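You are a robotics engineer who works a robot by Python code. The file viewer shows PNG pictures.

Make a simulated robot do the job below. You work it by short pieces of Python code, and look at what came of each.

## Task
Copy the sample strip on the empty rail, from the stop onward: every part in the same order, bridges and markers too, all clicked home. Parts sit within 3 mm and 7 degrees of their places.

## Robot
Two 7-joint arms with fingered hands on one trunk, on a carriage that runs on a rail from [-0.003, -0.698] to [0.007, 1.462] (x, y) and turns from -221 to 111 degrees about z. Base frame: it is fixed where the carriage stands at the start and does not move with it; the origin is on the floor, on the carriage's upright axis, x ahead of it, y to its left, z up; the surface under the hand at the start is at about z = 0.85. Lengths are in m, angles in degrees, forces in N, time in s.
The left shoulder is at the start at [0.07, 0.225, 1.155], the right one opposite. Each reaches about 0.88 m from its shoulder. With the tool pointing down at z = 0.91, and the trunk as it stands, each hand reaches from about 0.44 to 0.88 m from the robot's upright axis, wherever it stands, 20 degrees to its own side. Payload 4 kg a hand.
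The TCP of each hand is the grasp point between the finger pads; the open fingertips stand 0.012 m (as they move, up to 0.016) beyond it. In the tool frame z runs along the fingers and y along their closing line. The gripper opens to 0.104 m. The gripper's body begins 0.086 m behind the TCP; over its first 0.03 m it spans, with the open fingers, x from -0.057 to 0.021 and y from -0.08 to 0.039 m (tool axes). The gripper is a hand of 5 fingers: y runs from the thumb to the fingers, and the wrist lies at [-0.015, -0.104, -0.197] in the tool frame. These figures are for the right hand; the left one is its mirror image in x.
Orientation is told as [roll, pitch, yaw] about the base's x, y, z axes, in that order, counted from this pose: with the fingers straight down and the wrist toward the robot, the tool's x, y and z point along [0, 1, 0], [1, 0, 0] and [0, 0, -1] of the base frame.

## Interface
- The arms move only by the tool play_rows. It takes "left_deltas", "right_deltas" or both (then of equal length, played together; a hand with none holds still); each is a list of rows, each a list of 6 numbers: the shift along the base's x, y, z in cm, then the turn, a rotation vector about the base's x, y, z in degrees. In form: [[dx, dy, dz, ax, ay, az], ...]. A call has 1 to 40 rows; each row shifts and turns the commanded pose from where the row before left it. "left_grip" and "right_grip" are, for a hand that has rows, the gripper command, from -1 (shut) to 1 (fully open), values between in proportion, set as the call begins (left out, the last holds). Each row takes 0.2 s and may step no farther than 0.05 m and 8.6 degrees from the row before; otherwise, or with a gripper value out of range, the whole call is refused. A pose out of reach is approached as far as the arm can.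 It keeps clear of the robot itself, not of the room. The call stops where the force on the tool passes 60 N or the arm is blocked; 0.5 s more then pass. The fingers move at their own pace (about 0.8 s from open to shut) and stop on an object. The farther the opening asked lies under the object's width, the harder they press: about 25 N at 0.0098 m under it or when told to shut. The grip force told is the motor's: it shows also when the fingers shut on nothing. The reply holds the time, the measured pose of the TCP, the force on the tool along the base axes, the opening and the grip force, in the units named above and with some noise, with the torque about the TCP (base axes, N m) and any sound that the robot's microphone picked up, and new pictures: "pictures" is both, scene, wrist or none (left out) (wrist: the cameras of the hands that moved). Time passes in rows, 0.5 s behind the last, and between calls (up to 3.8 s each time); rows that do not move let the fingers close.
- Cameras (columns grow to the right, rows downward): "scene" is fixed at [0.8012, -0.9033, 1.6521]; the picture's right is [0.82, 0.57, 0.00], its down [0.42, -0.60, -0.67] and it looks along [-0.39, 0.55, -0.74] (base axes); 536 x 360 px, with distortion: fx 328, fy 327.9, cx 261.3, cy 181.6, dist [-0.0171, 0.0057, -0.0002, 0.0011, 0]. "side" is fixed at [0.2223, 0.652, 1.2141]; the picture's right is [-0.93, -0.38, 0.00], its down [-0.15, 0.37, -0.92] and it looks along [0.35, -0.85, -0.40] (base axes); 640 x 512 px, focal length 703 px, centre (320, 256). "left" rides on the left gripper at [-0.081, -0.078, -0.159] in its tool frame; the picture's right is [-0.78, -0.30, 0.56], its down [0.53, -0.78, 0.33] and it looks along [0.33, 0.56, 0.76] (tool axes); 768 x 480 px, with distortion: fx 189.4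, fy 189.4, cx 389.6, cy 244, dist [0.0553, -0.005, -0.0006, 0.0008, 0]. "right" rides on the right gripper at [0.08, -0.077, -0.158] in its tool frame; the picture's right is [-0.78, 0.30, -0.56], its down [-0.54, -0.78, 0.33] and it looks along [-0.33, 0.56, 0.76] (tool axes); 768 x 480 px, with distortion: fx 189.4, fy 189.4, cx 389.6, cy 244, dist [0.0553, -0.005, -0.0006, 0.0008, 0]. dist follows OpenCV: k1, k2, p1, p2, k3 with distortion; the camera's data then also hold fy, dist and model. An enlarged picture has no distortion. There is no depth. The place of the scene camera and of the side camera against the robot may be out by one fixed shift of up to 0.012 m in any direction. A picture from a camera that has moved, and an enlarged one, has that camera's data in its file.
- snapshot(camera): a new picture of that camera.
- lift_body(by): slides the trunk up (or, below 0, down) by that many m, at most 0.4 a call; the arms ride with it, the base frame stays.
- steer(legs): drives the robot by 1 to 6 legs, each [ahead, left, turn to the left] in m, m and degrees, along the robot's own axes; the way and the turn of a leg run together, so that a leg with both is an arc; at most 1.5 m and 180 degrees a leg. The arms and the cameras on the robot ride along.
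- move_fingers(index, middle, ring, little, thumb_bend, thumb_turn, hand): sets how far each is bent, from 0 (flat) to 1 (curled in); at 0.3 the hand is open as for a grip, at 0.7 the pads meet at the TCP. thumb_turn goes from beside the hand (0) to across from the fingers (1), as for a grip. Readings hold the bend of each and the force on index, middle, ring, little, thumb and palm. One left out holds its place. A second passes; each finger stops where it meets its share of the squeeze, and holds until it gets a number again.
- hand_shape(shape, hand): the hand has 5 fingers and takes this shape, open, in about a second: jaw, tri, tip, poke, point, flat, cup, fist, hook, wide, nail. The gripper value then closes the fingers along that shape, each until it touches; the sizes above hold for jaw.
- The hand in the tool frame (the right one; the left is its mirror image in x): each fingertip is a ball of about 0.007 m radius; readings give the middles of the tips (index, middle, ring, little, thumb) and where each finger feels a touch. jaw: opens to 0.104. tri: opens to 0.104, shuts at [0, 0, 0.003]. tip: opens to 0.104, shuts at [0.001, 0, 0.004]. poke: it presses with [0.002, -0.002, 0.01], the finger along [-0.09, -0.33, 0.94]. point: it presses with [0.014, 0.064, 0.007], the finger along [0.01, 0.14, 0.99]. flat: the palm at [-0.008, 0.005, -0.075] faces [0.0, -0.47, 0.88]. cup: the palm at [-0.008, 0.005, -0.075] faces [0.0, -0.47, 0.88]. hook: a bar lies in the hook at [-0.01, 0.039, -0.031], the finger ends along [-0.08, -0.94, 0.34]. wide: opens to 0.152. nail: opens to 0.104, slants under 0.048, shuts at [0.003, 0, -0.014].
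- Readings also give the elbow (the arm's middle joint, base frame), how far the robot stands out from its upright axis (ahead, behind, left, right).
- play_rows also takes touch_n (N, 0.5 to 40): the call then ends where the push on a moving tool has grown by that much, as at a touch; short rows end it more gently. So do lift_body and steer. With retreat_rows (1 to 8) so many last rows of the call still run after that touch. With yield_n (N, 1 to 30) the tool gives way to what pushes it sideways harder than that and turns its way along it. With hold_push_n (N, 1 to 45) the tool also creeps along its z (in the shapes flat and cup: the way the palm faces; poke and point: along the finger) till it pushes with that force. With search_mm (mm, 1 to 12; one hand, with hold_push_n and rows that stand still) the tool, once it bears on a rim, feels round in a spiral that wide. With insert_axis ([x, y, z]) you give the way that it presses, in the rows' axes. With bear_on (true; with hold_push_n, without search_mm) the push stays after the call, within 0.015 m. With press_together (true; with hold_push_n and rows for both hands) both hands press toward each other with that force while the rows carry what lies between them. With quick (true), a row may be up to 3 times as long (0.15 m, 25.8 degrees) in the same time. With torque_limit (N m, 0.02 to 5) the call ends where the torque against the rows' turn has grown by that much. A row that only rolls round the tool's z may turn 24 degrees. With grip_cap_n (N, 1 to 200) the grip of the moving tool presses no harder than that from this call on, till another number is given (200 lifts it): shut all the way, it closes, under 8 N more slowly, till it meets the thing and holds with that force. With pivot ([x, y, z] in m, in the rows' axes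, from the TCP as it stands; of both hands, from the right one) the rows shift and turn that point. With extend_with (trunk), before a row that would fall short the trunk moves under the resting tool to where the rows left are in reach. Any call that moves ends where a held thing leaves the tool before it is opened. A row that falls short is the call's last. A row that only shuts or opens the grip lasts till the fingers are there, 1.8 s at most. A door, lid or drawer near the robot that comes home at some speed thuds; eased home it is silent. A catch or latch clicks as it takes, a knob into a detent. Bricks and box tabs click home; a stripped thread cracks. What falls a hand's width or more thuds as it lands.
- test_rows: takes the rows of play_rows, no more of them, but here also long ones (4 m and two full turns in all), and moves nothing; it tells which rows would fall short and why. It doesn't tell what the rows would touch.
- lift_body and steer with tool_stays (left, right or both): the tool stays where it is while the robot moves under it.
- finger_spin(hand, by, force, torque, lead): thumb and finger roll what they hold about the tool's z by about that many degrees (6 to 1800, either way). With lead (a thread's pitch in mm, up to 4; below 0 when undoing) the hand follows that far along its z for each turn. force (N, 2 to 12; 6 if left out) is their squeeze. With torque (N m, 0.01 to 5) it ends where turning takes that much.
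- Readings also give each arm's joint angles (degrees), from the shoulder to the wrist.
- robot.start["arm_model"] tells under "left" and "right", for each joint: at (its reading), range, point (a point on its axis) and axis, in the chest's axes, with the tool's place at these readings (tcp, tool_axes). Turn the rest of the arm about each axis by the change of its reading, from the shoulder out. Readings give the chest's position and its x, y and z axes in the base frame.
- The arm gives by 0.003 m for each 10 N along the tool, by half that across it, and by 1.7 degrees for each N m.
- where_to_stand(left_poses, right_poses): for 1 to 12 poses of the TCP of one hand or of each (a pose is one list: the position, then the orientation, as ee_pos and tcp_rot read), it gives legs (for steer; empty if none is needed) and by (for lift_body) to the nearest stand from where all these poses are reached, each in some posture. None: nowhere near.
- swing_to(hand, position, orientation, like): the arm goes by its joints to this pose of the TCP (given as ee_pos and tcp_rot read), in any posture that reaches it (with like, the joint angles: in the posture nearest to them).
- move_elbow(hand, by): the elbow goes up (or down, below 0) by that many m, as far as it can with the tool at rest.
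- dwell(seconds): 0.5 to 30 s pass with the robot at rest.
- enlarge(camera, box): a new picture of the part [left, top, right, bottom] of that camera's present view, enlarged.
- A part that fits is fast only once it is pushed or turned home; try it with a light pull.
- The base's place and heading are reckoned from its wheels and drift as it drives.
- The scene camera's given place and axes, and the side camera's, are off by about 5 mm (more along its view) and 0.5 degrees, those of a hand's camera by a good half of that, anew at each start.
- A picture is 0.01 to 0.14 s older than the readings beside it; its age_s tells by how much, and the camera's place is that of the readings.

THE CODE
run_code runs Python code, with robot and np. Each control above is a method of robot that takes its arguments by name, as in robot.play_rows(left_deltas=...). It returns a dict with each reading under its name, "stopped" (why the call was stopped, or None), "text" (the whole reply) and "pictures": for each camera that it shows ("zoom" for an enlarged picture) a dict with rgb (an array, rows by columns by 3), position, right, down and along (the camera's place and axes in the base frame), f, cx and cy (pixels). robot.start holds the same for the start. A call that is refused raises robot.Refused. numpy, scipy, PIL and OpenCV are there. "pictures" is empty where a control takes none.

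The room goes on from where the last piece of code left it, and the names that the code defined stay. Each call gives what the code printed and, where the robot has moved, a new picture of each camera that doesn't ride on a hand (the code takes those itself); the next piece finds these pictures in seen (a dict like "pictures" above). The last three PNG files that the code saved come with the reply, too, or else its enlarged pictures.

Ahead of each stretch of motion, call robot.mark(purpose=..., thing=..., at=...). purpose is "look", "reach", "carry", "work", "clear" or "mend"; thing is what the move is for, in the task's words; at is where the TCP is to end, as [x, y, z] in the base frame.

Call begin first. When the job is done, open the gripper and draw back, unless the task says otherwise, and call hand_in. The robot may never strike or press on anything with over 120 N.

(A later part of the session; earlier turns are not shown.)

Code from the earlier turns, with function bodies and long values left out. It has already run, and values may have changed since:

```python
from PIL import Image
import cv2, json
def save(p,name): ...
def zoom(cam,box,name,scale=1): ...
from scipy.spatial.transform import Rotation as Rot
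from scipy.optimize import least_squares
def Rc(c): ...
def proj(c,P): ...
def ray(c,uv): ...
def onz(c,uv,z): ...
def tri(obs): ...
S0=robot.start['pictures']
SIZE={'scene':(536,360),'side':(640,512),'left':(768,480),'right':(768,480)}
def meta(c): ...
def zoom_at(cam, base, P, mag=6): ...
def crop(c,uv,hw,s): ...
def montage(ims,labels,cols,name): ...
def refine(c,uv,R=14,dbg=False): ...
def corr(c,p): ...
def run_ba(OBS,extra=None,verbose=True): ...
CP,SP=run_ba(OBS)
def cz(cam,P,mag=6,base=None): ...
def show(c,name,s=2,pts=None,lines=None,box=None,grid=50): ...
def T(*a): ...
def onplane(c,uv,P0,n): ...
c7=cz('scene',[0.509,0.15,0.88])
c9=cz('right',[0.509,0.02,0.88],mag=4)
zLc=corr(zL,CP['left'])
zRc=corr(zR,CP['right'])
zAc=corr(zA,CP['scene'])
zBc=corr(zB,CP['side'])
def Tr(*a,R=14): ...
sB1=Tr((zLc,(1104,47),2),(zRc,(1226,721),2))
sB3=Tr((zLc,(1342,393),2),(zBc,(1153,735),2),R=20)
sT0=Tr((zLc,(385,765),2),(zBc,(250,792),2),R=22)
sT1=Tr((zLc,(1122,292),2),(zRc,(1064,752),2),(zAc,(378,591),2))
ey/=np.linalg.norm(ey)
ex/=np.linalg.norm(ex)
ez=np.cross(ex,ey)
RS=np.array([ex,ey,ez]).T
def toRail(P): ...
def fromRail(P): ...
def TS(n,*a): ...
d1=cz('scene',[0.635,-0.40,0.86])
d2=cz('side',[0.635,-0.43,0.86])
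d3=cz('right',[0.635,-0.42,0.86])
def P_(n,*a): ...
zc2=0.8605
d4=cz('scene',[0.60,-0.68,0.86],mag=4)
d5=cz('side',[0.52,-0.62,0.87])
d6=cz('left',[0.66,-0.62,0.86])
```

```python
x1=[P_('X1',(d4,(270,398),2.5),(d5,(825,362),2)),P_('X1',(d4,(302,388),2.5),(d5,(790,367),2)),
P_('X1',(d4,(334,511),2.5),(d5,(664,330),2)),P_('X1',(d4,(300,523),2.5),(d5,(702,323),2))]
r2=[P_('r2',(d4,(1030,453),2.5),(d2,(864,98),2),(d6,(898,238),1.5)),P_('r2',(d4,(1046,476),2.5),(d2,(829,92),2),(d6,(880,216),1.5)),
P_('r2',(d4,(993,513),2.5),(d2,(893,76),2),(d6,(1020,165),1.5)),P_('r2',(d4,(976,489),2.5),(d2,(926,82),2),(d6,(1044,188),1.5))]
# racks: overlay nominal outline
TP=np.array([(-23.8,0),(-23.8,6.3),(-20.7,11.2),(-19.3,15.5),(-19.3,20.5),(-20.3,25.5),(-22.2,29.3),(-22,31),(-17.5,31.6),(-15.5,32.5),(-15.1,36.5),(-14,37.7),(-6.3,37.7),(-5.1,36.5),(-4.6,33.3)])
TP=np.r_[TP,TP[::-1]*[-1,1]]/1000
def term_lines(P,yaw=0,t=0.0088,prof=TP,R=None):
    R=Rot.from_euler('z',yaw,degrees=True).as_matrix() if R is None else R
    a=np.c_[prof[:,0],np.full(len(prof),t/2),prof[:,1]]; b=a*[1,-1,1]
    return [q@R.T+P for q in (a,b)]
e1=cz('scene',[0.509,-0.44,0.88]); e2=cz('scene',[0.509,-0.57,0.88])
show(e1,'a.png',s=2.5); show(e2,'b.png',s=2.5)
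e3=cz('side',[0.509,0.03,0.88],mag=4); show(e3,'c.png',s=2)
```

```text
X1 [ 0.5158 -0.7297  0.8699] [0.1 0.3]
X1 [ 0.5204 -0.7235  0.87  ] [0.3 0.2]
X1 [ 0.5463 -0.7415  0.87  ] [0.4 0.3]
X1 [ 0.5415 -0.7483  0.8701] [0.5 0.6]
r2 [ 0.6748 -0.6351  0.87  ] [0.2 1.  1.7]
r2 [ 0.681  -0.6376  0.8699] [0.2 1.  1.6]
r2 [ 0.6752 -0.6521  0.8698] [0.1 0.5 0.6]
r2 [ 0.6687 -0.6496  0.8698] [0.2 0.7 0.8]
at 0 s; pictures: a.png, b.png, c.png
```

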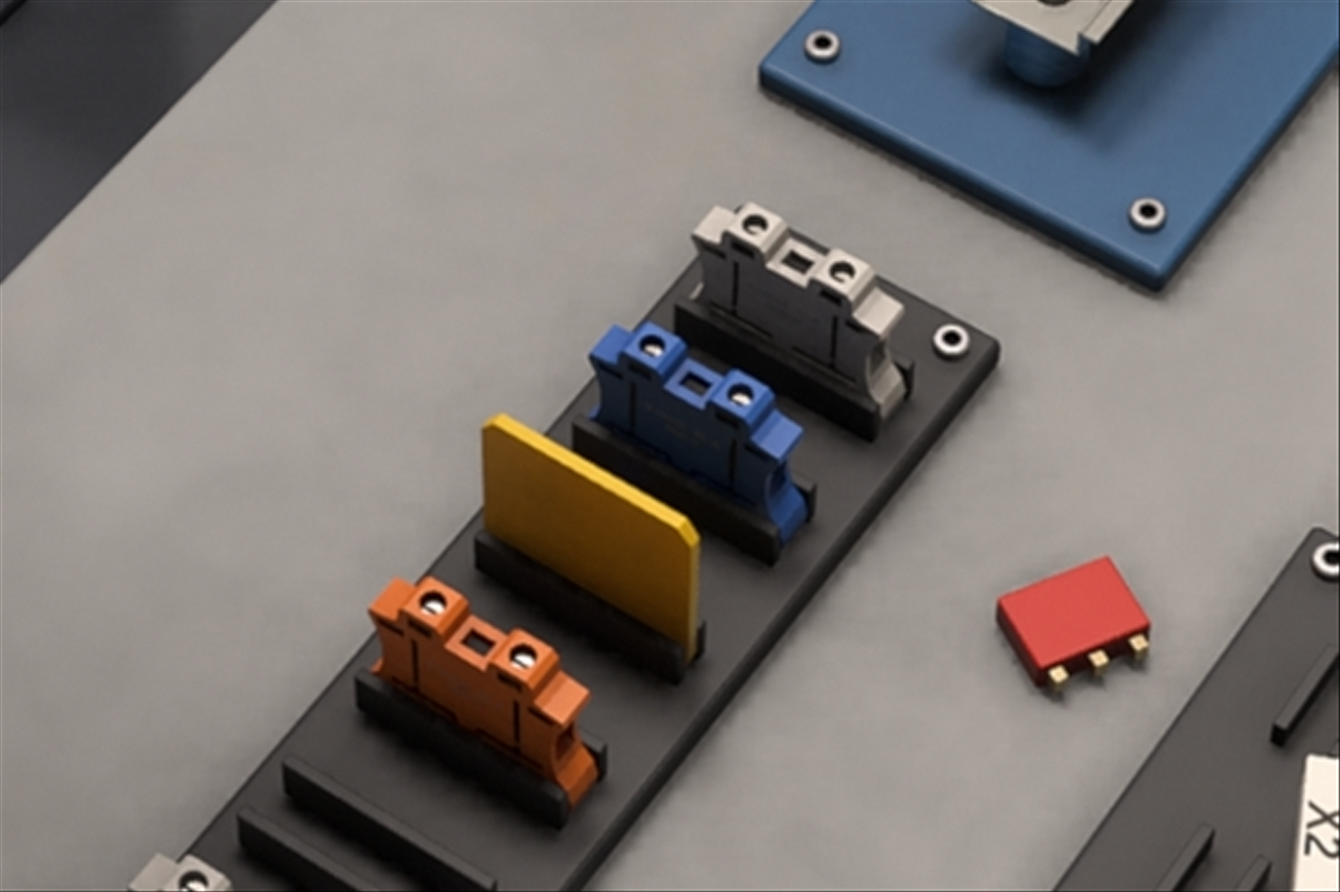

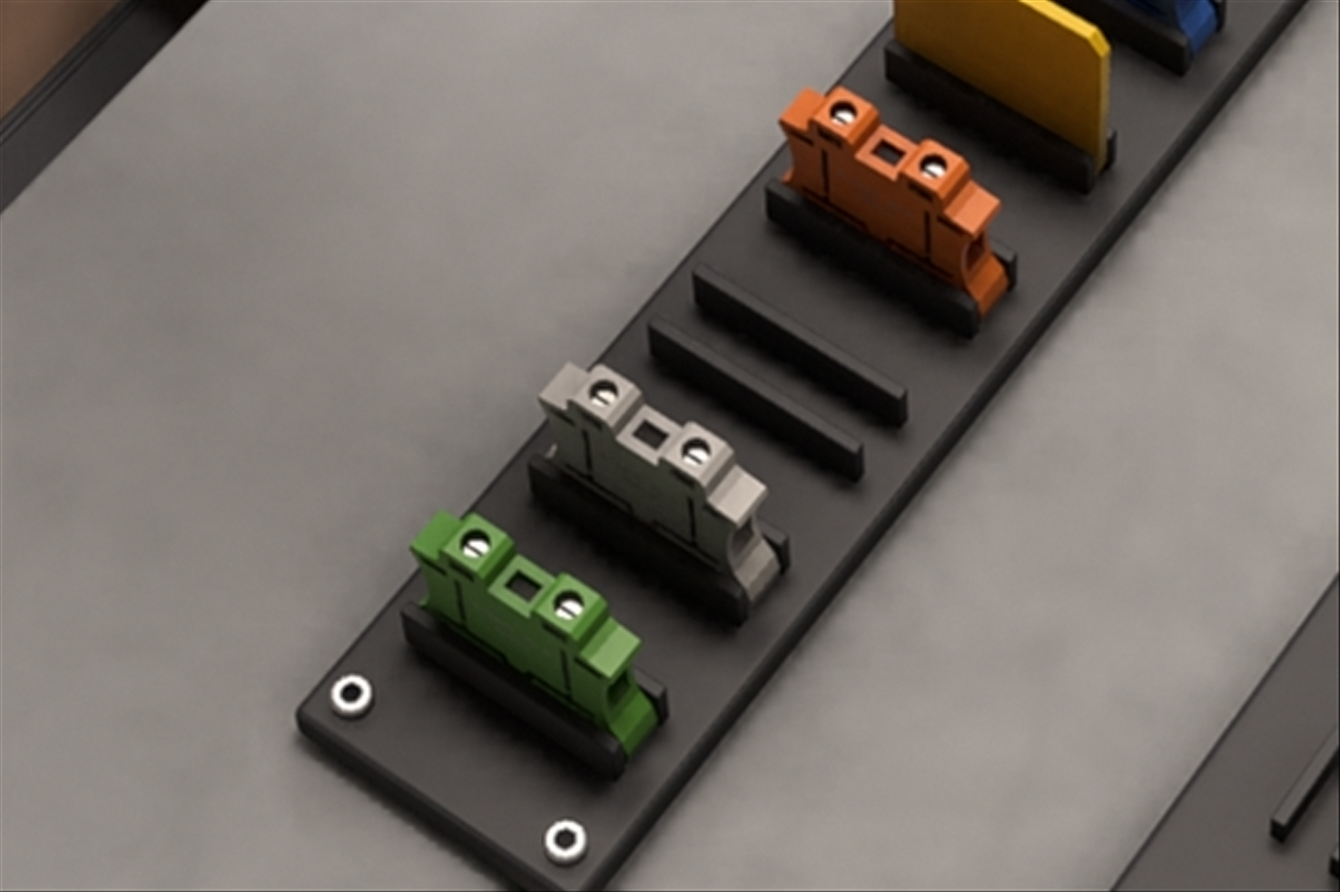

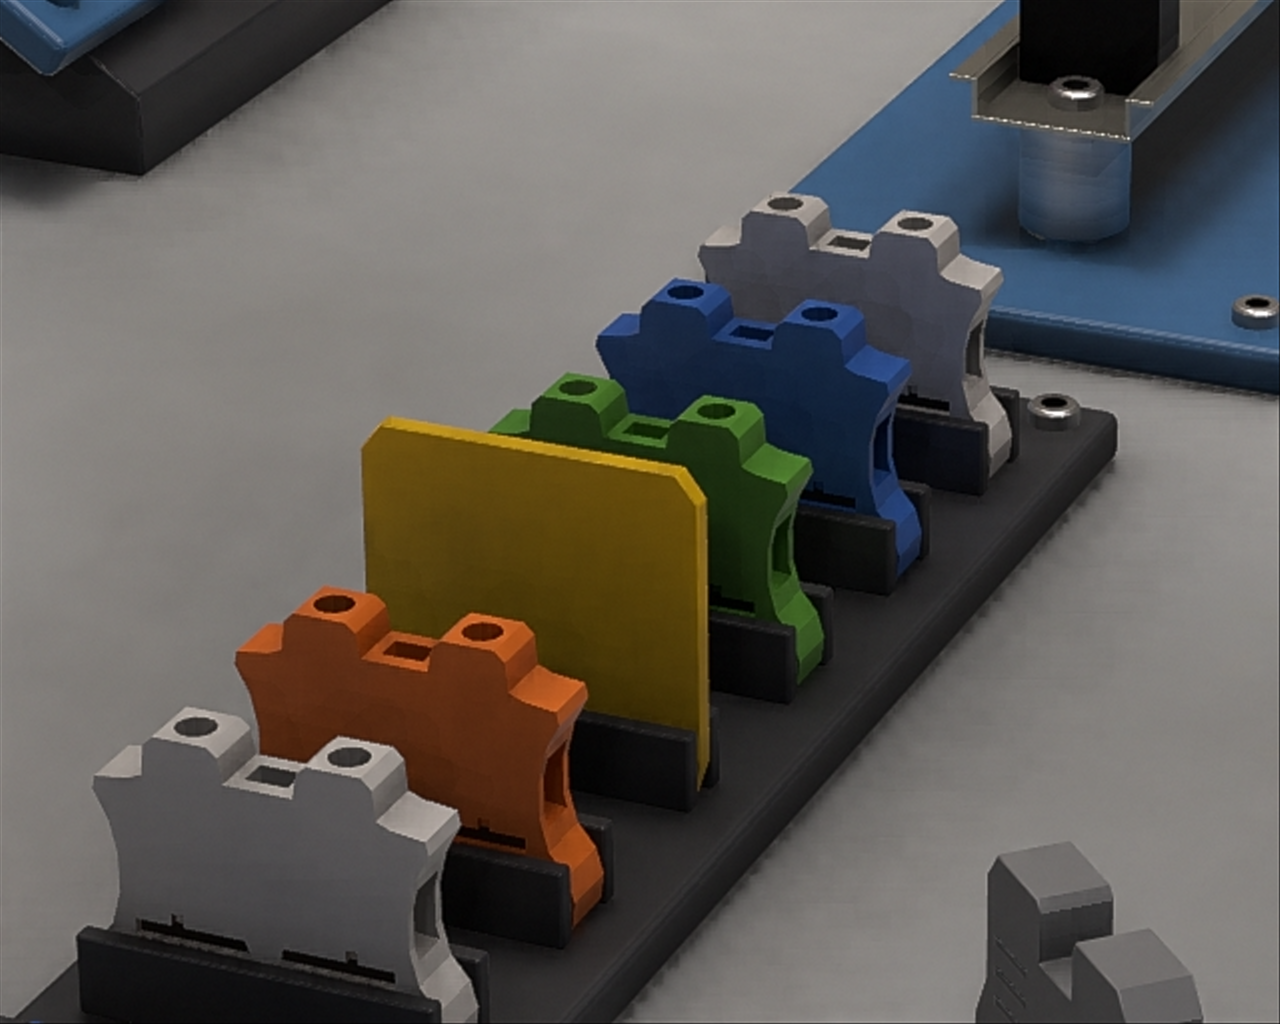

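```python
for n,(a,b) in dict(Lw1=((785,203),(915,223)),Lb1=((685,292),(819,313)),Lg=((578,387),(715,411)),Lo=((334,603),(482,631)),Lw2=((195,726),(349,756))).items():
    A=onz(e3,np.array(a)/2,0.895);B=onz(e3,np.array(b)/2,0.895); print(n,(A+B)/2,A-B)
for n,(c,a,b) in dict(Rw1=(e1,(755,222),(843,270)),Rb=(e1,(652,343),(740,394)),Ro=(e1,(432,602),(523,655)),Rw2=(e2,(603,391),(696,450)),Rg=(e2,(475,543),(569,604))).items():
    A=onz(c,np.array(a)/2.5,0.895);B=onz(c,np.array(b)/2.5,0.895); print(n,(A+B)/2,A-B)
P_('Lplate',(e3,(390,416),2),(c7,(626,572),2.5),(c9,(400,167),2))
P_('Lplate',(e3,(686,466),2),(c7,(464,518),2.5),(c9,(116,224),2))
P_('Lplate',(e3,(383,424),2),(c9,(379,153),2))
P_('Lplate',(e3,(676,475),2),(c9,(90,210),2))
P_('Lplate side',(e3,(708,497),2),(c9,(109,254),2))
P_('Lplate side',(e3,(362,449),2),(c9,(410,172),2))
P_('Rplate',(e1,(501,413),2.5),(d5,(615,548),2))
P_('Rplate',(e1,(688,518),2.5),(d5,(315,527),2))
```

```text
Lw1 [ 0.5095 -0.0458  0.895 ] [0.0204 0.     0.    ]
Lb1 [ 0.5095 -0.0097  0.895 ] [0.0203 0.0002 0.    ]
Lg [0.5095 0.0263 0.895 ] [ 0.0203 -0.0003  0.    ]
Lo [0.5096 0.0981 0.895 ] [ 0.0204 -0.0001  0.    ]
Lw2 [0.5097 0.1341 0.895 ] [0.0204 0.0001 0.    ]
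Rw1 [ 0.5089 -0.3952  0.895 ] [-0.0206  0.0001  0.    ]
Rb [ 0.5089 -0.4313  0.895 ] [-0.0206  0.0004  0.    ]
Ro [ 0.5089 -0.5033  0.895 ] [-0.0204 -0.0002 -0.    ]
Rw2 [ 0.5089 -0.5749  0.895 ] [-0.0205 -0.      0.    ]
Rg [ 0.509  -0.6111  0.895 ] [-0.0204 -0.0001  0.    ]
Lplate [0.5306 0.062  0.9039] [2.9 2.7 5.6]
Lplate [0.4886 0.0612 0.9036] [1.5 0.7 1.2]
Lplate [0.5301 0.0638 0.9035] [0.7 0.4]
Lplate [0.4883 0.064  0.9035] [0.  0.2]
Lplate side [0.4852 0.0609 0.8996] [0.7 0.6]
Lplate side [0.533  0.064  0.8994] [0.  0.2]
Rplate [ 0.4878 -0.4668  0.9043] [1.  1.5]
Rplate [ 0.5299 -0.4659  0.9034] [0.4 0.4]
at 0 s; pictures: none, as the robot has not moved
```

```python
AM=robot.start['arm_model']
R0=np.array([[0,1,0],[1,0,0],[0,0,-1.]]).T
def Rt(rpy): return Rot.from_euler('xyz',rpy,degrees=True).as_matrix()@R0
def rpy_of(R): return Rot.from_matrix(R@R0.T).as_euler('xyz',degrees=True)
def fk(h,q,chest=np.array([0,-0.0004,1.1549]),allp=False):
    m=AM[h]; R=np.eye(3); t=np.zeros(3); pts=[]
    for i in range(7):
        p=np.array(m['point'][i]); pts.append(R@p+t+chest)
        Ri=Rot.from_rotvec(np.array(m['axis'][i])/np.linalg.norm(m['axis'][i])*np.radians(q[i]-m['at'][i])).as_matrix()
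        t=t+R@(p-Ri@p); R=R@Ri
    P=R@np.array(m['tcp'])+t+chest; RR=R@np.array(m['tool_axes']).T
    return (P,RR,pts) if allp else (P,RR)
def ik(h,P,R,q0=None,chest=np.array([0,-0.0004,1.1549]),tries=6):
    rg=np.array(AM[h]['range']); mid=rg.mean(1); half=(rg[:,1]-rg[:,0])/2; best=None; rs=np.random.RandomState(0)
    for k in range(tries):
        s0=np.clip(q0,rg[:,0]+1,rg[:,1]-1) if (k==0 and q0 is not None) else mid+half*rs.uniform(-.7,.7,7)
        def f(q):
            p,r=fk(h,q,chest); return np.r_[(p-P)*1000,np.degrees(Rot.from_matrix(r@R.T).as_rotvec())*3,((q-mid)/half)**5*0.5]
        s=least_squares(f,s0,bounds=(rg[:,0],rg[:,1]),max_nfev=60)
        if best is None or s.cost<best.cost: best=s
    return best.x.round(0), round(float(np.linalg.norm(best.fun[:6])),1), round(float((half-abs(best.x-mid)).min()),0)
for h,P,o in [('left',(0.411,0.12,0.875),(0,0,-45.6)),('left',(0.509,-0.16,0.9),(0,0,0)),('left',(0.509,-0.276,0.9),(0,0,0)),('left',(0.509,0.206,0.88),(0,0,0)),
 ('right',(0.509,0.206,0.88),(0,0,0)),('right',(0.509,0.098,0.88),(0,0,0)),('right',(0.509,0.0,0.88),(0,0,0)),('right',(0.509,-0.2,0.9),(0,0,0)),('right',(0.509,-0.61,0.88),(0,0,0)),('right',(0.411,0.12,0.875),(0,0,-45.6))]:
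    print(h,P,o,ik(h,np.array(P),Rt(o),np.array(AM[h]['at']),tries=3))
r=robot.where_to_stand(right_poses=[[0.509,0.206,0.88,0,0,0],[0.509,-0.61,0.88,0,0,0]]); print(r['text'])
r=robot.test_rows(right_deltas=[[15,25,-18,0,0,0],[0,20,0,0,0,0],[0,21.8,0,0,0,0],[0,0,-9,0,0,0]],left_deltas=[[0,30,0,0,0,0],[0,20,0,0,0,0],[0,0,0,0,0,0],[0,0,0,0,0,0]]); print(r['text'])
```

```text
left (0.411, 0.12, 0.875) (0, 0, -45.6) (array([ 58.,  59., -73., 135.,  53., -61.,  31.]), 0.0, 9.0)
left (0.509, -0.16, 0.9) (0, 0, 0) (array([ 90.,  -6., -99.,  88.,  53., -85.,  99.]), 0.0, 17.0)
left (0.509, -0.276, 0.9) (0, 0, 0) (array([ 80., -23., -90.,  65.,  43., -86.,  89.]), 9.5, 0.0)
left (0.509, 0.206, 0.88) (0, 0, 0) (array([ 50.,  54., -58., 124.,  38., -82.,  61.]), 0.0, 20.0)
right (0.509, 0.206, 0.88) (0, 0, 0) (array([ 58., -16., -70.,  78.,  15., -99.,  73.]), 0.0, 7.0)
right (0.509, 0.098, 0.88) (0, 0, 0) (array([ 71.,   5., -84.,  98.,  34., -96.,  87.]), 0.0, 19.0)
right (0.509, 0.0, 0.88) (0, 0, 0) (array([ 61.,  20., -73., 112.,  29., -99.,  76.]), 0.0, 16.0)
right (0.509, -0.2, 0.9) (0, 0, 0) (array([ 37.,  44., -38., 125.,  33., -94.,  50.]), 0.0, 19.0)
right (0.509, -0.61, 0.88) (0, 0, 0) (array([  1.,  75.,   4.,  81.,  81., -56., -11.]), 0.0, 59.0)
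right (0.411, 0.12, 0.875) (0, 0, -45.6) (array([  98.,  -17., -111.,   91.,  -99.,  100.,  -27.]), 0.0, 6.0)
legs: []
by: 0.0
every row is in reach
left fingertips at the last pose, as now bent (base frame): [[0.572, 0.413, 1.193], [0.573, 0.43, 1.192], [0.574, 0.447, 1.196], [0.571, 0.462, 1.215], [0.455, 0.419, 1.194]]
right fingertips at the last pose, as now bent (base frame): [[0.568, 0.212, 0.875], [0.569, 0.195, 0.874], [0.569, 0.178, 0.878], [0.567, 0.163, 0.897], [0.451, 0.206, 0.876]]
at 0 s; pictures: scene, side
```

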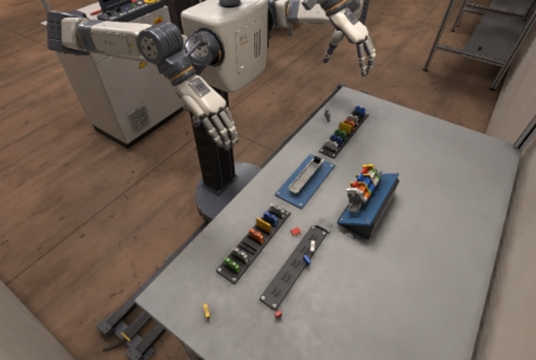

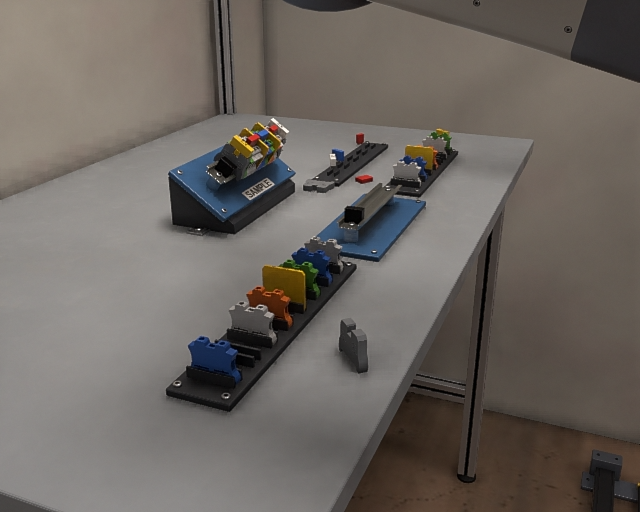

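```python
LAST={'r':robot.start}
LOG=[]
def upd(r,tag=''):
    LAST['r']=r; LOG.append((tag,{k:v for k,v in r.items() if k!='pictures'})); return r
def brief(r,h):
    ks=['ee_pos','tcp_rot','ft_force','torque','opening','gripper_force','finger forces','joint angles']
    print('t',r['time'],'stopped',r['stopped'],'|',' '.join(f"{k}={r.get(h+'_'+k)}" for k in ks))
    for l in r['text'].split('\n'):
        if not l.startswith(('left_','right_','time','trunk','robot x','stands','chest')): print('   >',l)
robot.mark(purpose='reach',thing='first end clamp',at=[0.411,0.12,0.876])
r=upd(robot.hand_shape(shape='tip',hand='left')); print(r['text'])
pl=robot.snapshot(camera='left')['pictures']['left']
Image.fromarray(pl['rgb']).resize((1536,960),Image.LANCZOS).save('a.png')
z=cz('scene',[0.5,-0.07,1.25],mag=3); show(z,'b.png')
```

```text
time: 0.9
left_ee_pos: [0.514, -0.082, 1.1972]
left_tcp_rot: [0.0, 0.0, 0.1]
left_ft_force: [0.6, 0.0, 0.8]
left_torque: [-0.01, 0.01, -0.02]
left_opening: 0.1033
left_gripper_force: 0.0
left_shape: tip
left_bend: [0.31, 0.9, 0.92, 0.92, 0.3, 0.97]
left_finger forces: [0.1, 0.0, 0.1, 0.1, 0.0, 0.0]
left_fingertips: [[-0.0002, 0.0579, 0.0041], [0.0088, -0.0036, -0.0423], [0.0252, -0.0082, -0.0503], [0.0358, -0.0089, -0.0551], [0.0002, -0.0587, 0.0016]]
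left_joint angles: [100.8, 0.2, -59.8, 86.9, 59.1, -115.2, 72.4]
left_elbow: [0.4027, 0.2079, 1.2306]
right_ee_pos: [0.3592, -0.4627, 1.1477]
right_tcp_rot: [0.0, 0.0, 0.0]
right_ft_force: [0.1, 0.5, 1.1]
right_torque: [-0.01, -0.04, 0.01]
right_opening: 0.1033
right_gripper_force: 0.0
right_shape: jaw
right_bend: [0.3, 0.3, 0.3, 0.3, 0.3, 0.97]
right_finger forces: [0.0, 0.0, 0.0, 0.1, 0.1, 0.0]
right_fingertips: [[0.006, 0.0578, 0.003], [-0.0107, 0.059, 0.0044], [-0.0279, 0.0588, -0.0002], [-0.043, 0.0575, -0.019], [0.0008, -0.059, 0.0026]]
right_joint angles: [47.7, 126.1, -30.5, 119.8, 116.2, -60.1, 9.4]
right_elbow: [-0.0635, -0.5077, 1.2969]
trunk travel left (down, up): [-0.65, 0.29]
robot x, y, heading: [0.0036, -0.0002, -0.1]
stands out: [0.581, 0.228, 1.683, 0.918]
chest position: [-0.0, -0.0004, 1.1549]
chest axes: [[1.0, 0.0, 0.0], [0.0, 1.0, 0.0], [0.0, 0.0, 1.0]]
at 1 s; pictures: scene, side, a.png, b.png
```

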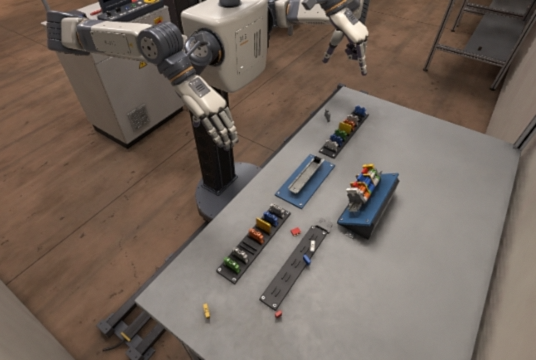

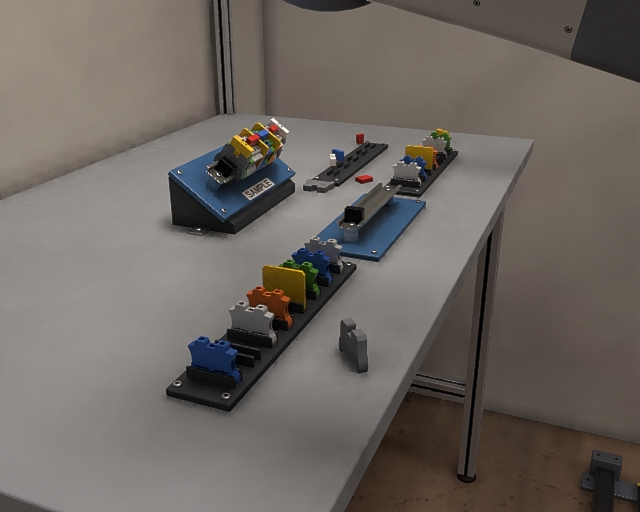

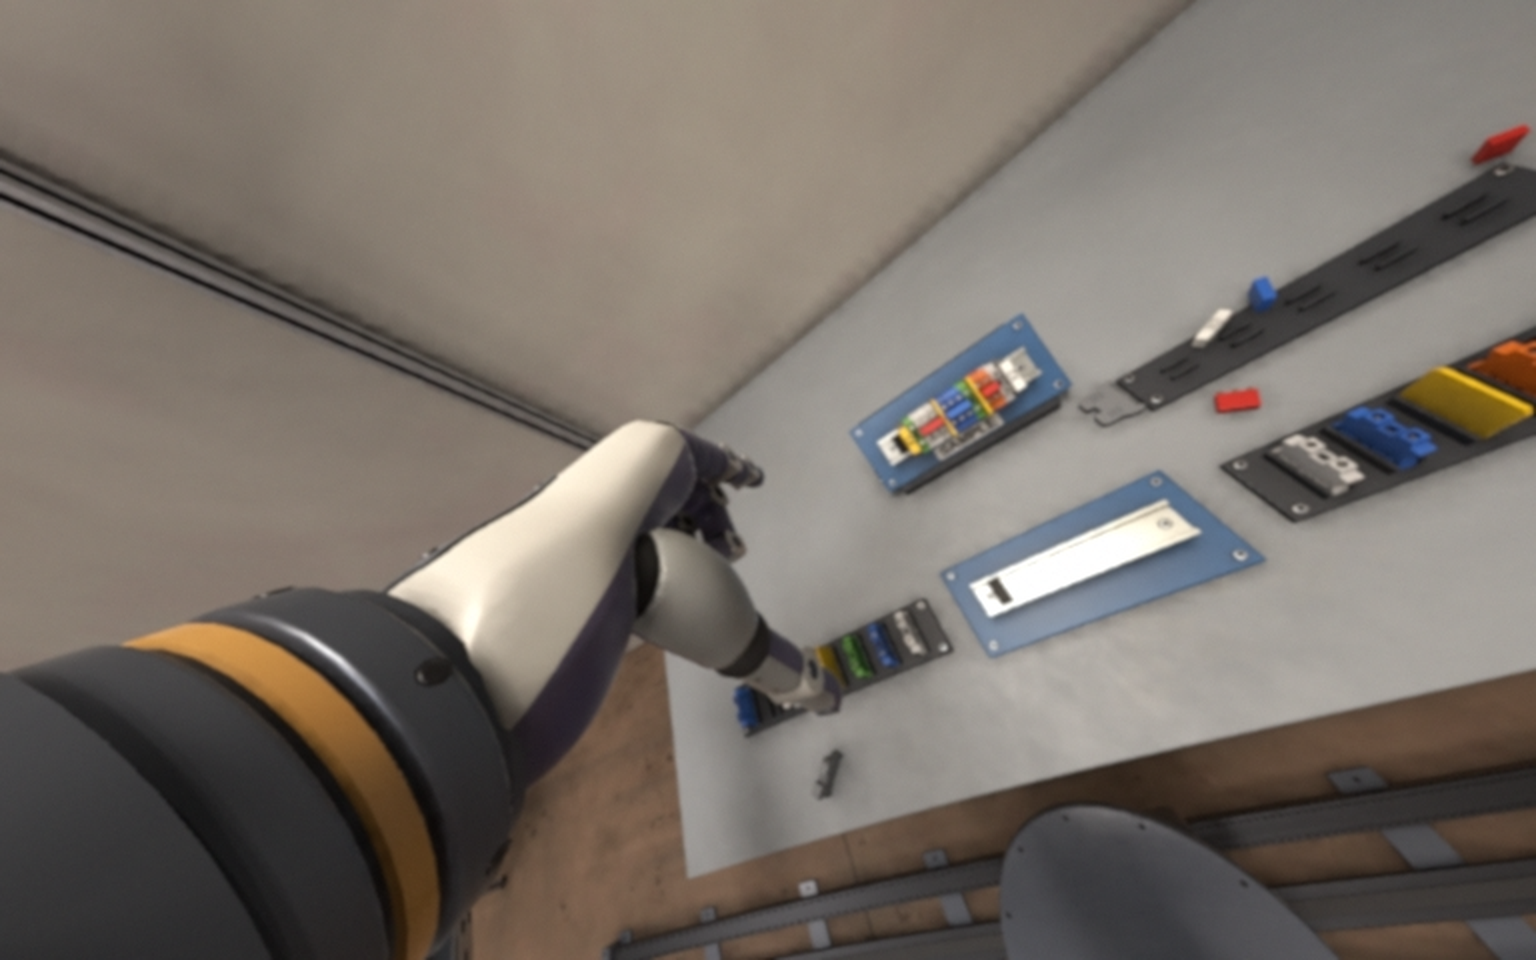

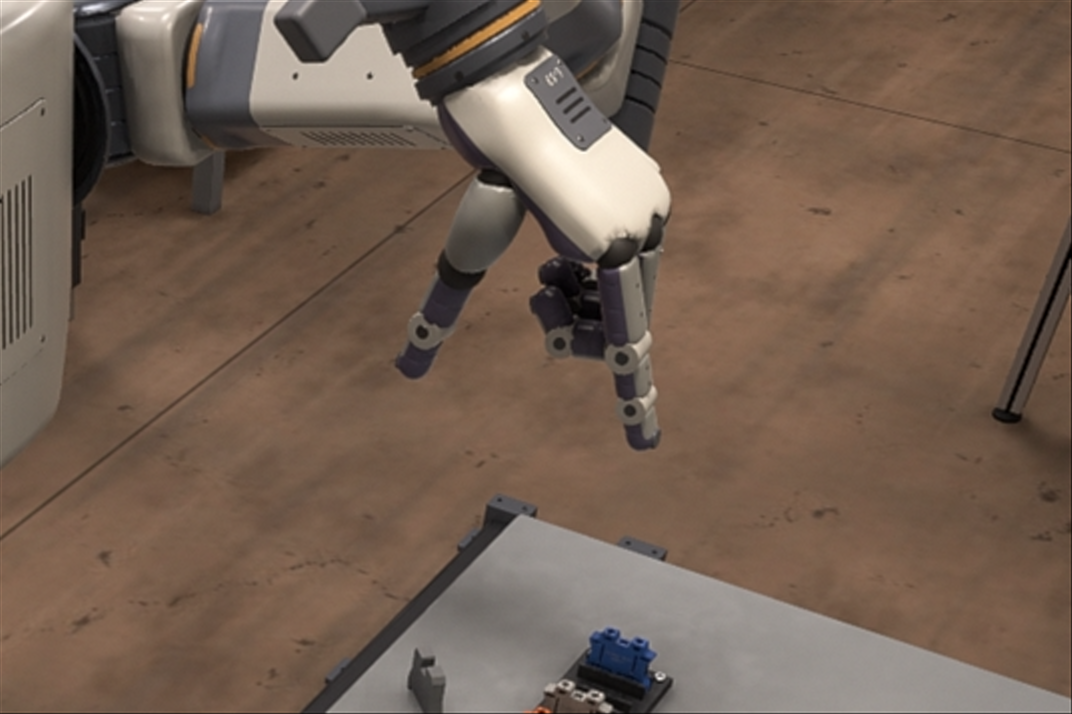

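```python
from scipy.spatial.transform import Slerp
CMD={h:[np.array(LAST['r'][h+'_ee_pos']),Rt(LAST['r'][h+'_tcp_rot'])] for h in ('left','right')}
def meas(h,r=None):
    r=r or LAST['r']; return np.array(r[h+'_ee_pos']),Rt(r[h+'_tcp_rot'])
def sync(h): CMD[h]=list(meas(h))
def dense(P0,Ra,wps,blend=0.04):
    # wps: list of (pos, R or rpy or None); corners rounded
    Ps=[np.array(P0)]; Rs=[Ra]
    for w in wps:
        Ps.append(np.array(w[0],float)); o=w[1] if len(w)>1 else None
        Rs.append(Rs[-1] if o is None else (np.array(o) if np.ndim(o)==2 else Rt(o)))
    n=len(Ps)-1; sl=Slerp(np.arange(n+1),Rot.from_matrix(np.array(Rs)))
    lin=lambda u:np.array([np.interp(u,np.arange(n+1),[p[k] for p in Ps]) for k in range(3)]).T
    L=[max(np.linalg.norm(Ps[i+1]-Ps[i]),1e-6) for i in range(n)]
    u=np.linspace(0,n,200*n+1); P=lin(u)
    for i in range(1,n):
        a=min(blend/L[i-1],0.5); b=min(blend/L[i],0.5); A,B=lin(i-a),lin(i+b); m=(u>=i-a)&(u<=i+b)
        t=np.where(u[m]<i,0.5*(u[m]-(i-a))/a,0.5+0.5*(u[m]-i)/b)[:,None]; P[m]=(1-t)**2*A+2*t*(1-t)*Ps[i]+t*t*B
    return P,sl(u)
def plan(h,wps,vmax=0.04,acc=0.012,blend=0.04,n=None,rmax=7.5):
    P,R=dense(CMD[h][0],CMD[h][1],wps,blend)
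    ds=np.maximum(np.linalg.norm(np.diff(P,axis=0),axis=1),np.degrees((R[1:]*R[:-1].inv()).magnitude())*vmax/rmax)+1e-9
    s=np.r_[0,np.cumsum(ds)]; S=s[-1]
    if n is None:
        n=1
        while True:
            k=np.arange(n); v=np.minimum(vmax,acc*np.minimum(k+0.6,n-k-0.4))
            if v.sum()>=S: break
            n+=1
    k=np.arange(n); v=np.minimum(vmax,acc*np.minimum(k+0.6,n-k-0.4)); si=np.r_[0,np.cumsum(v)]/v.sum()*S; si[-1]=S
    Pi=np.array([np.interp(si,s,P[:,k]) for k in range(3)]).T; Ri=Slerp(s,R)(np.clip(si,0,S))
    return np.c_[np.diff(Pi,axis=0)*100,(Ri[1:]*Ri[:-1].inv()).as_rotvec(degrees=True)]
def apply(h,rows):
    for w in rows:
        CMD[h][0]=CMD[h][0]+np.array(w[:3])/100; CMD[h][1]=Rot.from_rotvec(w[3:],degrees=True).as_matrix()@CMD[h][1]
def gval(op): return float(np.clip(op/0.052-1,-1,1))
def play(h,rows,op=None,tag='',quiet=False,**kw):
    rows=np.array(rows,float); a={h+'_deltas':rows.tolist()}
    if op is not None: a[h+'_grip']=gval(op)
    r=upd(robot.play_rows(**a,**kw),tag)
    if r['stopped'] or any(k in kw for k in ('hold_push_n','yield_n','pivot')): sync(h)
    else: apply(h,rows)
    if not quiet: brief(r,h); print('   cmd',CMD[h][0],rpy_of(CMD[h][1]).round(1))
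    return r
def go(h,wps,op=None,tag='',vmax=0.04,acc=0.012,blend=0.04,hold=0,**kw):
    rows=plan(h,wps,vmax,acc,blend)
    if hold: rows=np.r_[rows,np.zeros((hold,6))]
    return play(h,rows,op,tag,**kw)
def tips(h,r=None):
    r=r or LAST['r']; P,R=meas(h,r); t=np.array(r[h+'_fingertips']); return t@R.T+P
cl=np.mean([np.array(q) for q in [(0.4264,0.111),(0.42,0.1045),(0.4027,0.1352),(0.3961,0.1287)]],0); print(cl)
rows=plan('left',[((cl[0]+0.01,cl[1]-0.02,1.0),(0,0,-42)),((cl[0],cl[1],0.915),(0,0,-45.5))])
print(len(rows)); print(robot.test_rows(left_deltas=rows.tolist())['text'])
r=play('left',rows,op=0.058)
print(r['left_fingertips'],tips('left'))
f1=cz('side',[cl[0],cl[1],0.90],mag=5); show(f1,'a.png',pts=tips('left'))
f2=cz('scene',[cl[0],cl[1],0.90],mag=6); show(f2,'b.png',s=2.5,pts=tips('left'))
```

```text
[0.4113 0.1199]
13
every row is in reach
left fingertips at the last pose, as now bent (base frame): [[0.452, 0.079, 0.911], [0.416, 0.129, 0.956], [0.424, 0.144, 0.964], [0.431, 0.153, 0.969], [0.371, 0.163, 0.912]]
t 4.0 stopped None | ee_pos=[0.4128, 0.1215, 0.9128] tcp_rot=[-0.1, 0.0, -45.8] ft_force=[-0.7, -0.2, -0.8] torque=[0.0, -0.03, -0.01] opening=0.0556 gripper_force=0.3 finger forces=[0.0, 0.0, 0.1, 0.1, 0.0, 0.1] joint angles=[66.5, 59.5, -73.7, 136.1, 60.1, -63.3, 32.3]
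   > left joints allow a turn about the tool's z of: [210.0, -120.0]
   cmd [0.4113 0.1199 0.915 ] [  0.    0.  -45.5]
[[-0.0001, 0.0359, 0.0038], [0.0086, -0.0041, -0.0466], [0.0247, -0.0065, -0.0551], [0.038, -0.0074, -0.0625], [-0.0002, -0.0366, 0.0029]] [[0.4378 0.0957 0.909 ]
 [0.4162 0.1305 0.9594]
 [0.426  0.1434 0.9679]
 [0.435  0.1534 0.9752]
 [0.3871 0.1476 0.9099]]
at 4 s; pictures: scene, side, a.png, b.png
```

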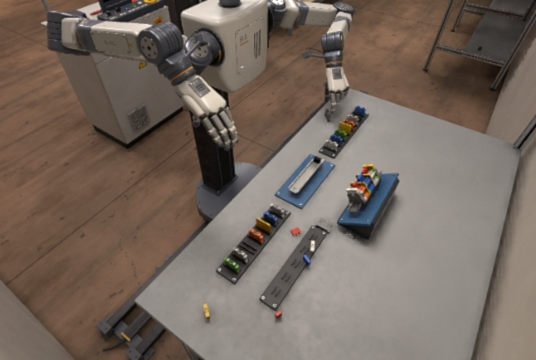

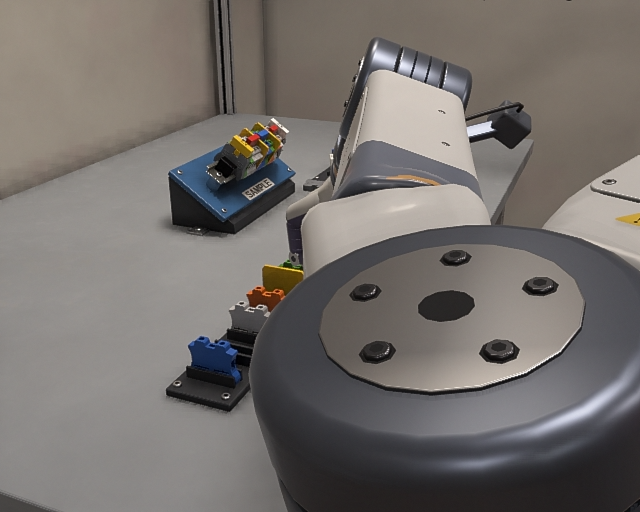

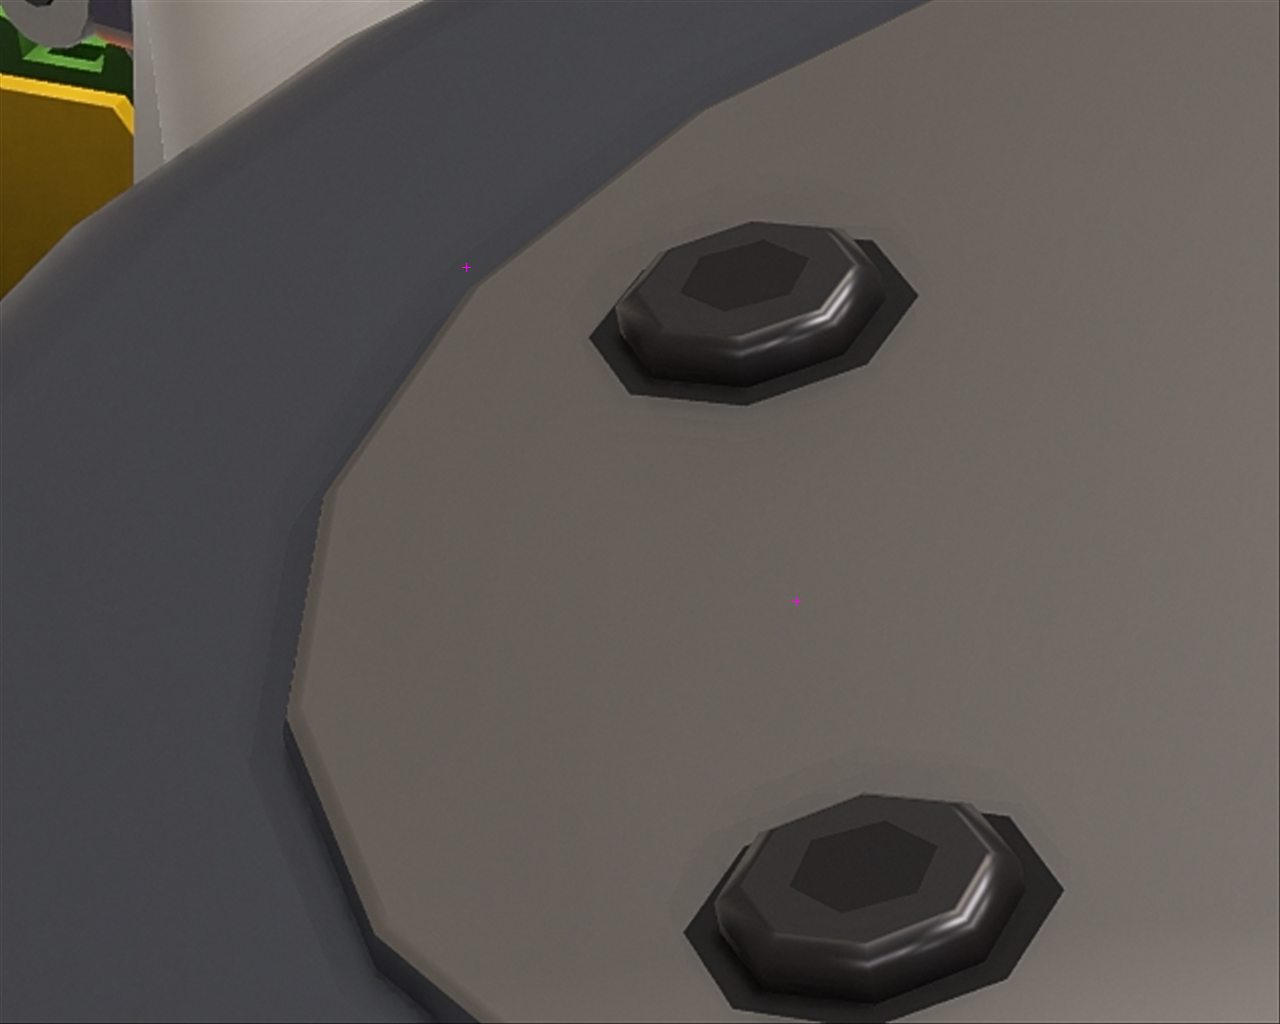

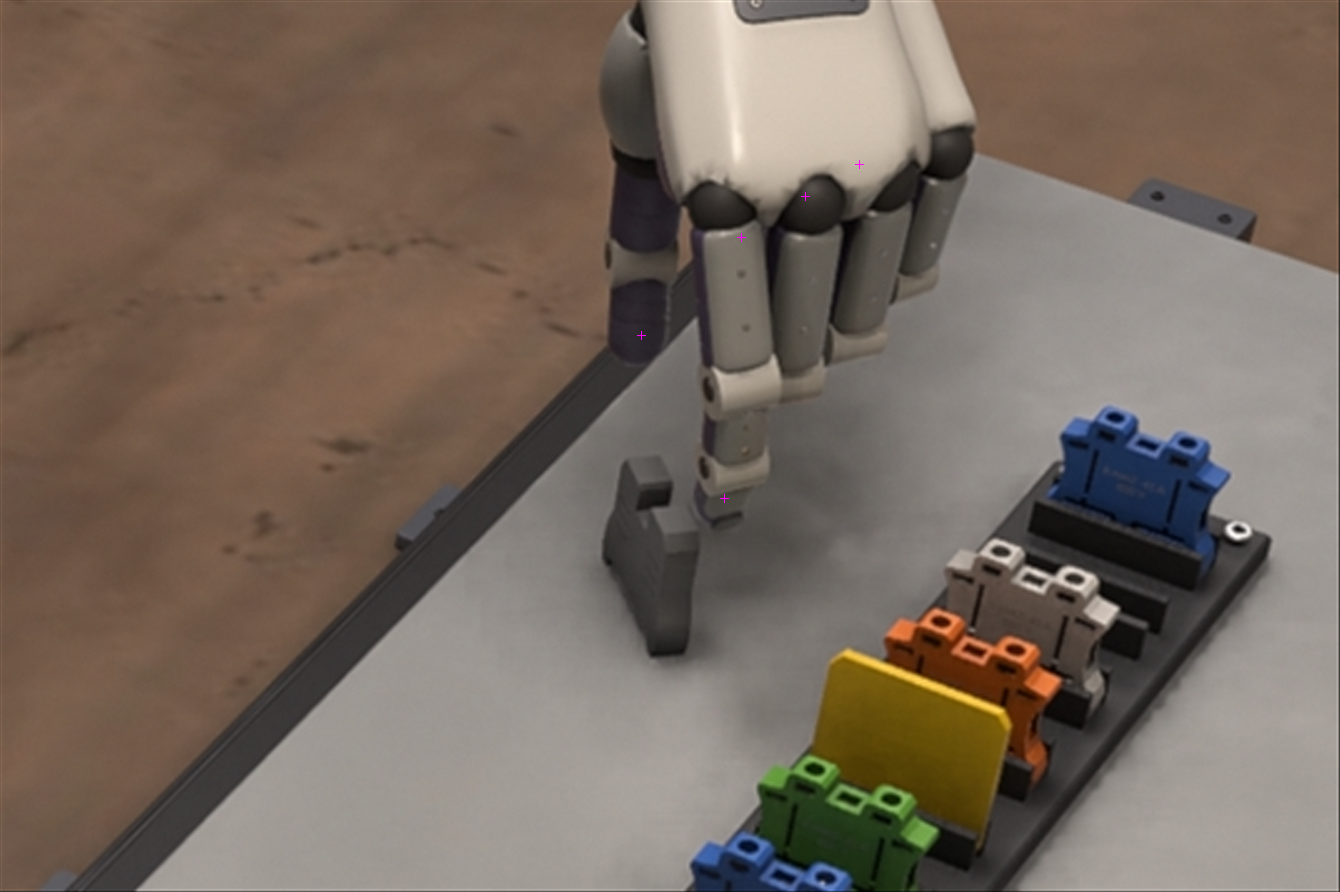

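```python
def screws(cam,keys=None,name='a.png',R=None,search=10):
    r=robot.snapshot(camera=cam); raw=r['pictures'][cam]; base=corr(raw,CP[cam]); out=[]; ims=[]; lab=[]
    for k in keys or SP:
        P=SP[k]; q=(P-base['position'])@Rc(base)
        if q[2]<=0.02 or np.hypot(q[0],q[1])/q[2]>2.2: continue
        uv=proj(base,P)[0]; W,H=SIZE[cam]
        if not(10<uv[0]<W-10 and 10<uv[1]<H-10): continue
        c=zoom_at(cam,base,P); cc=corr(c,CP[cam]); u0=proj(cc,P)[0]
        rad=np.linalg.norm(proj(cc,P+np.array([[0.0035,0,0],[0,0.0035,0]]))-u0,axis=1).max()
        g=cv2.GaussianBlur(c['rgb'].astype(np.float32).mean(2),(0,0),max(rad*0.2,1)); g2=cv2.GaussianBlur(c['rgb'].astype(np.float32).mean(2),(0,0),max(rad*0.5,2))
        D=g-g2; yy,xx=np.mgrid[:D.shape[0],:D.shape[1]]; D[np.hypot(xx-u0[0],yy-u0[1])>rad*0.9]=1e9
        iy,ix=np.unravel_index(D.argmin(),D.shape); u=refine(c,np.array([ix,iy],float),R=int(rad*1.1)+3)
        im=crop(c,u0 if u is None else u,rad*2,60/(rad*2)); im=cv2.resize(im,(120,120))
        if u is not None: cv2.drawMarker(im,(60,60),(255,0,0),0,10,1); out.append((cam,k,meta(c)|{'rgb':None},u)); 
        ims.append(im); lab.append(k+('' if u is None else ' %.1f %.1f'%tuple(u-u0)))
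    if name: montage(ims,lab,10,name)
    return out,raw,r
o1,raw,rr=screws('left')
print(rr['text'][:300])
Image.fromarray(raw['rgb']).resize((1536,960),Image.LANCZOS).save('b.png')
def hz(h,P,mag=4):
    raw=robot.snapshot(camera=h)['pictures'][h]; return cz(h,P,mag,base=raw)
f3=hz('left',[cl[0],cl[1],0.895],4); show(f3,'c.png',pts=np.r_[tips('left'),[A for A in [(0.4264,0.111,0.8852),(0.42,0.1045,0.8852),(0.4027,0.1352,0.8852),(0.3961,0.1287,0.8852)]]])
def camtool(raw,h,r=None):
    P,R=meas(h,r); return R.T@(raw['position']-P), R.T@Rc(raw)
print(camtool(raw,'left')); print(camtool(S0['left'],'left',robot.start))
```

```text
taken
(array([-0.0817, -0.0798, -0.1615]), array([[-0.7762,  0.5335,  0.3359],
       [-0.295 , -0.7781,  0.5544],
       [ 0.5573,  0.3313,  0.7614]]))
(array([-0.0775, -0.0779, -0.1576]), array([[-0.7758,  0.5355,  0.3336],
       [-0.2972, -0.7767,  0.5555],
       [ 0.5566,  0.3319,  0.7617]]))
at 4 s; pictures: a.png, b.png, c.png
```

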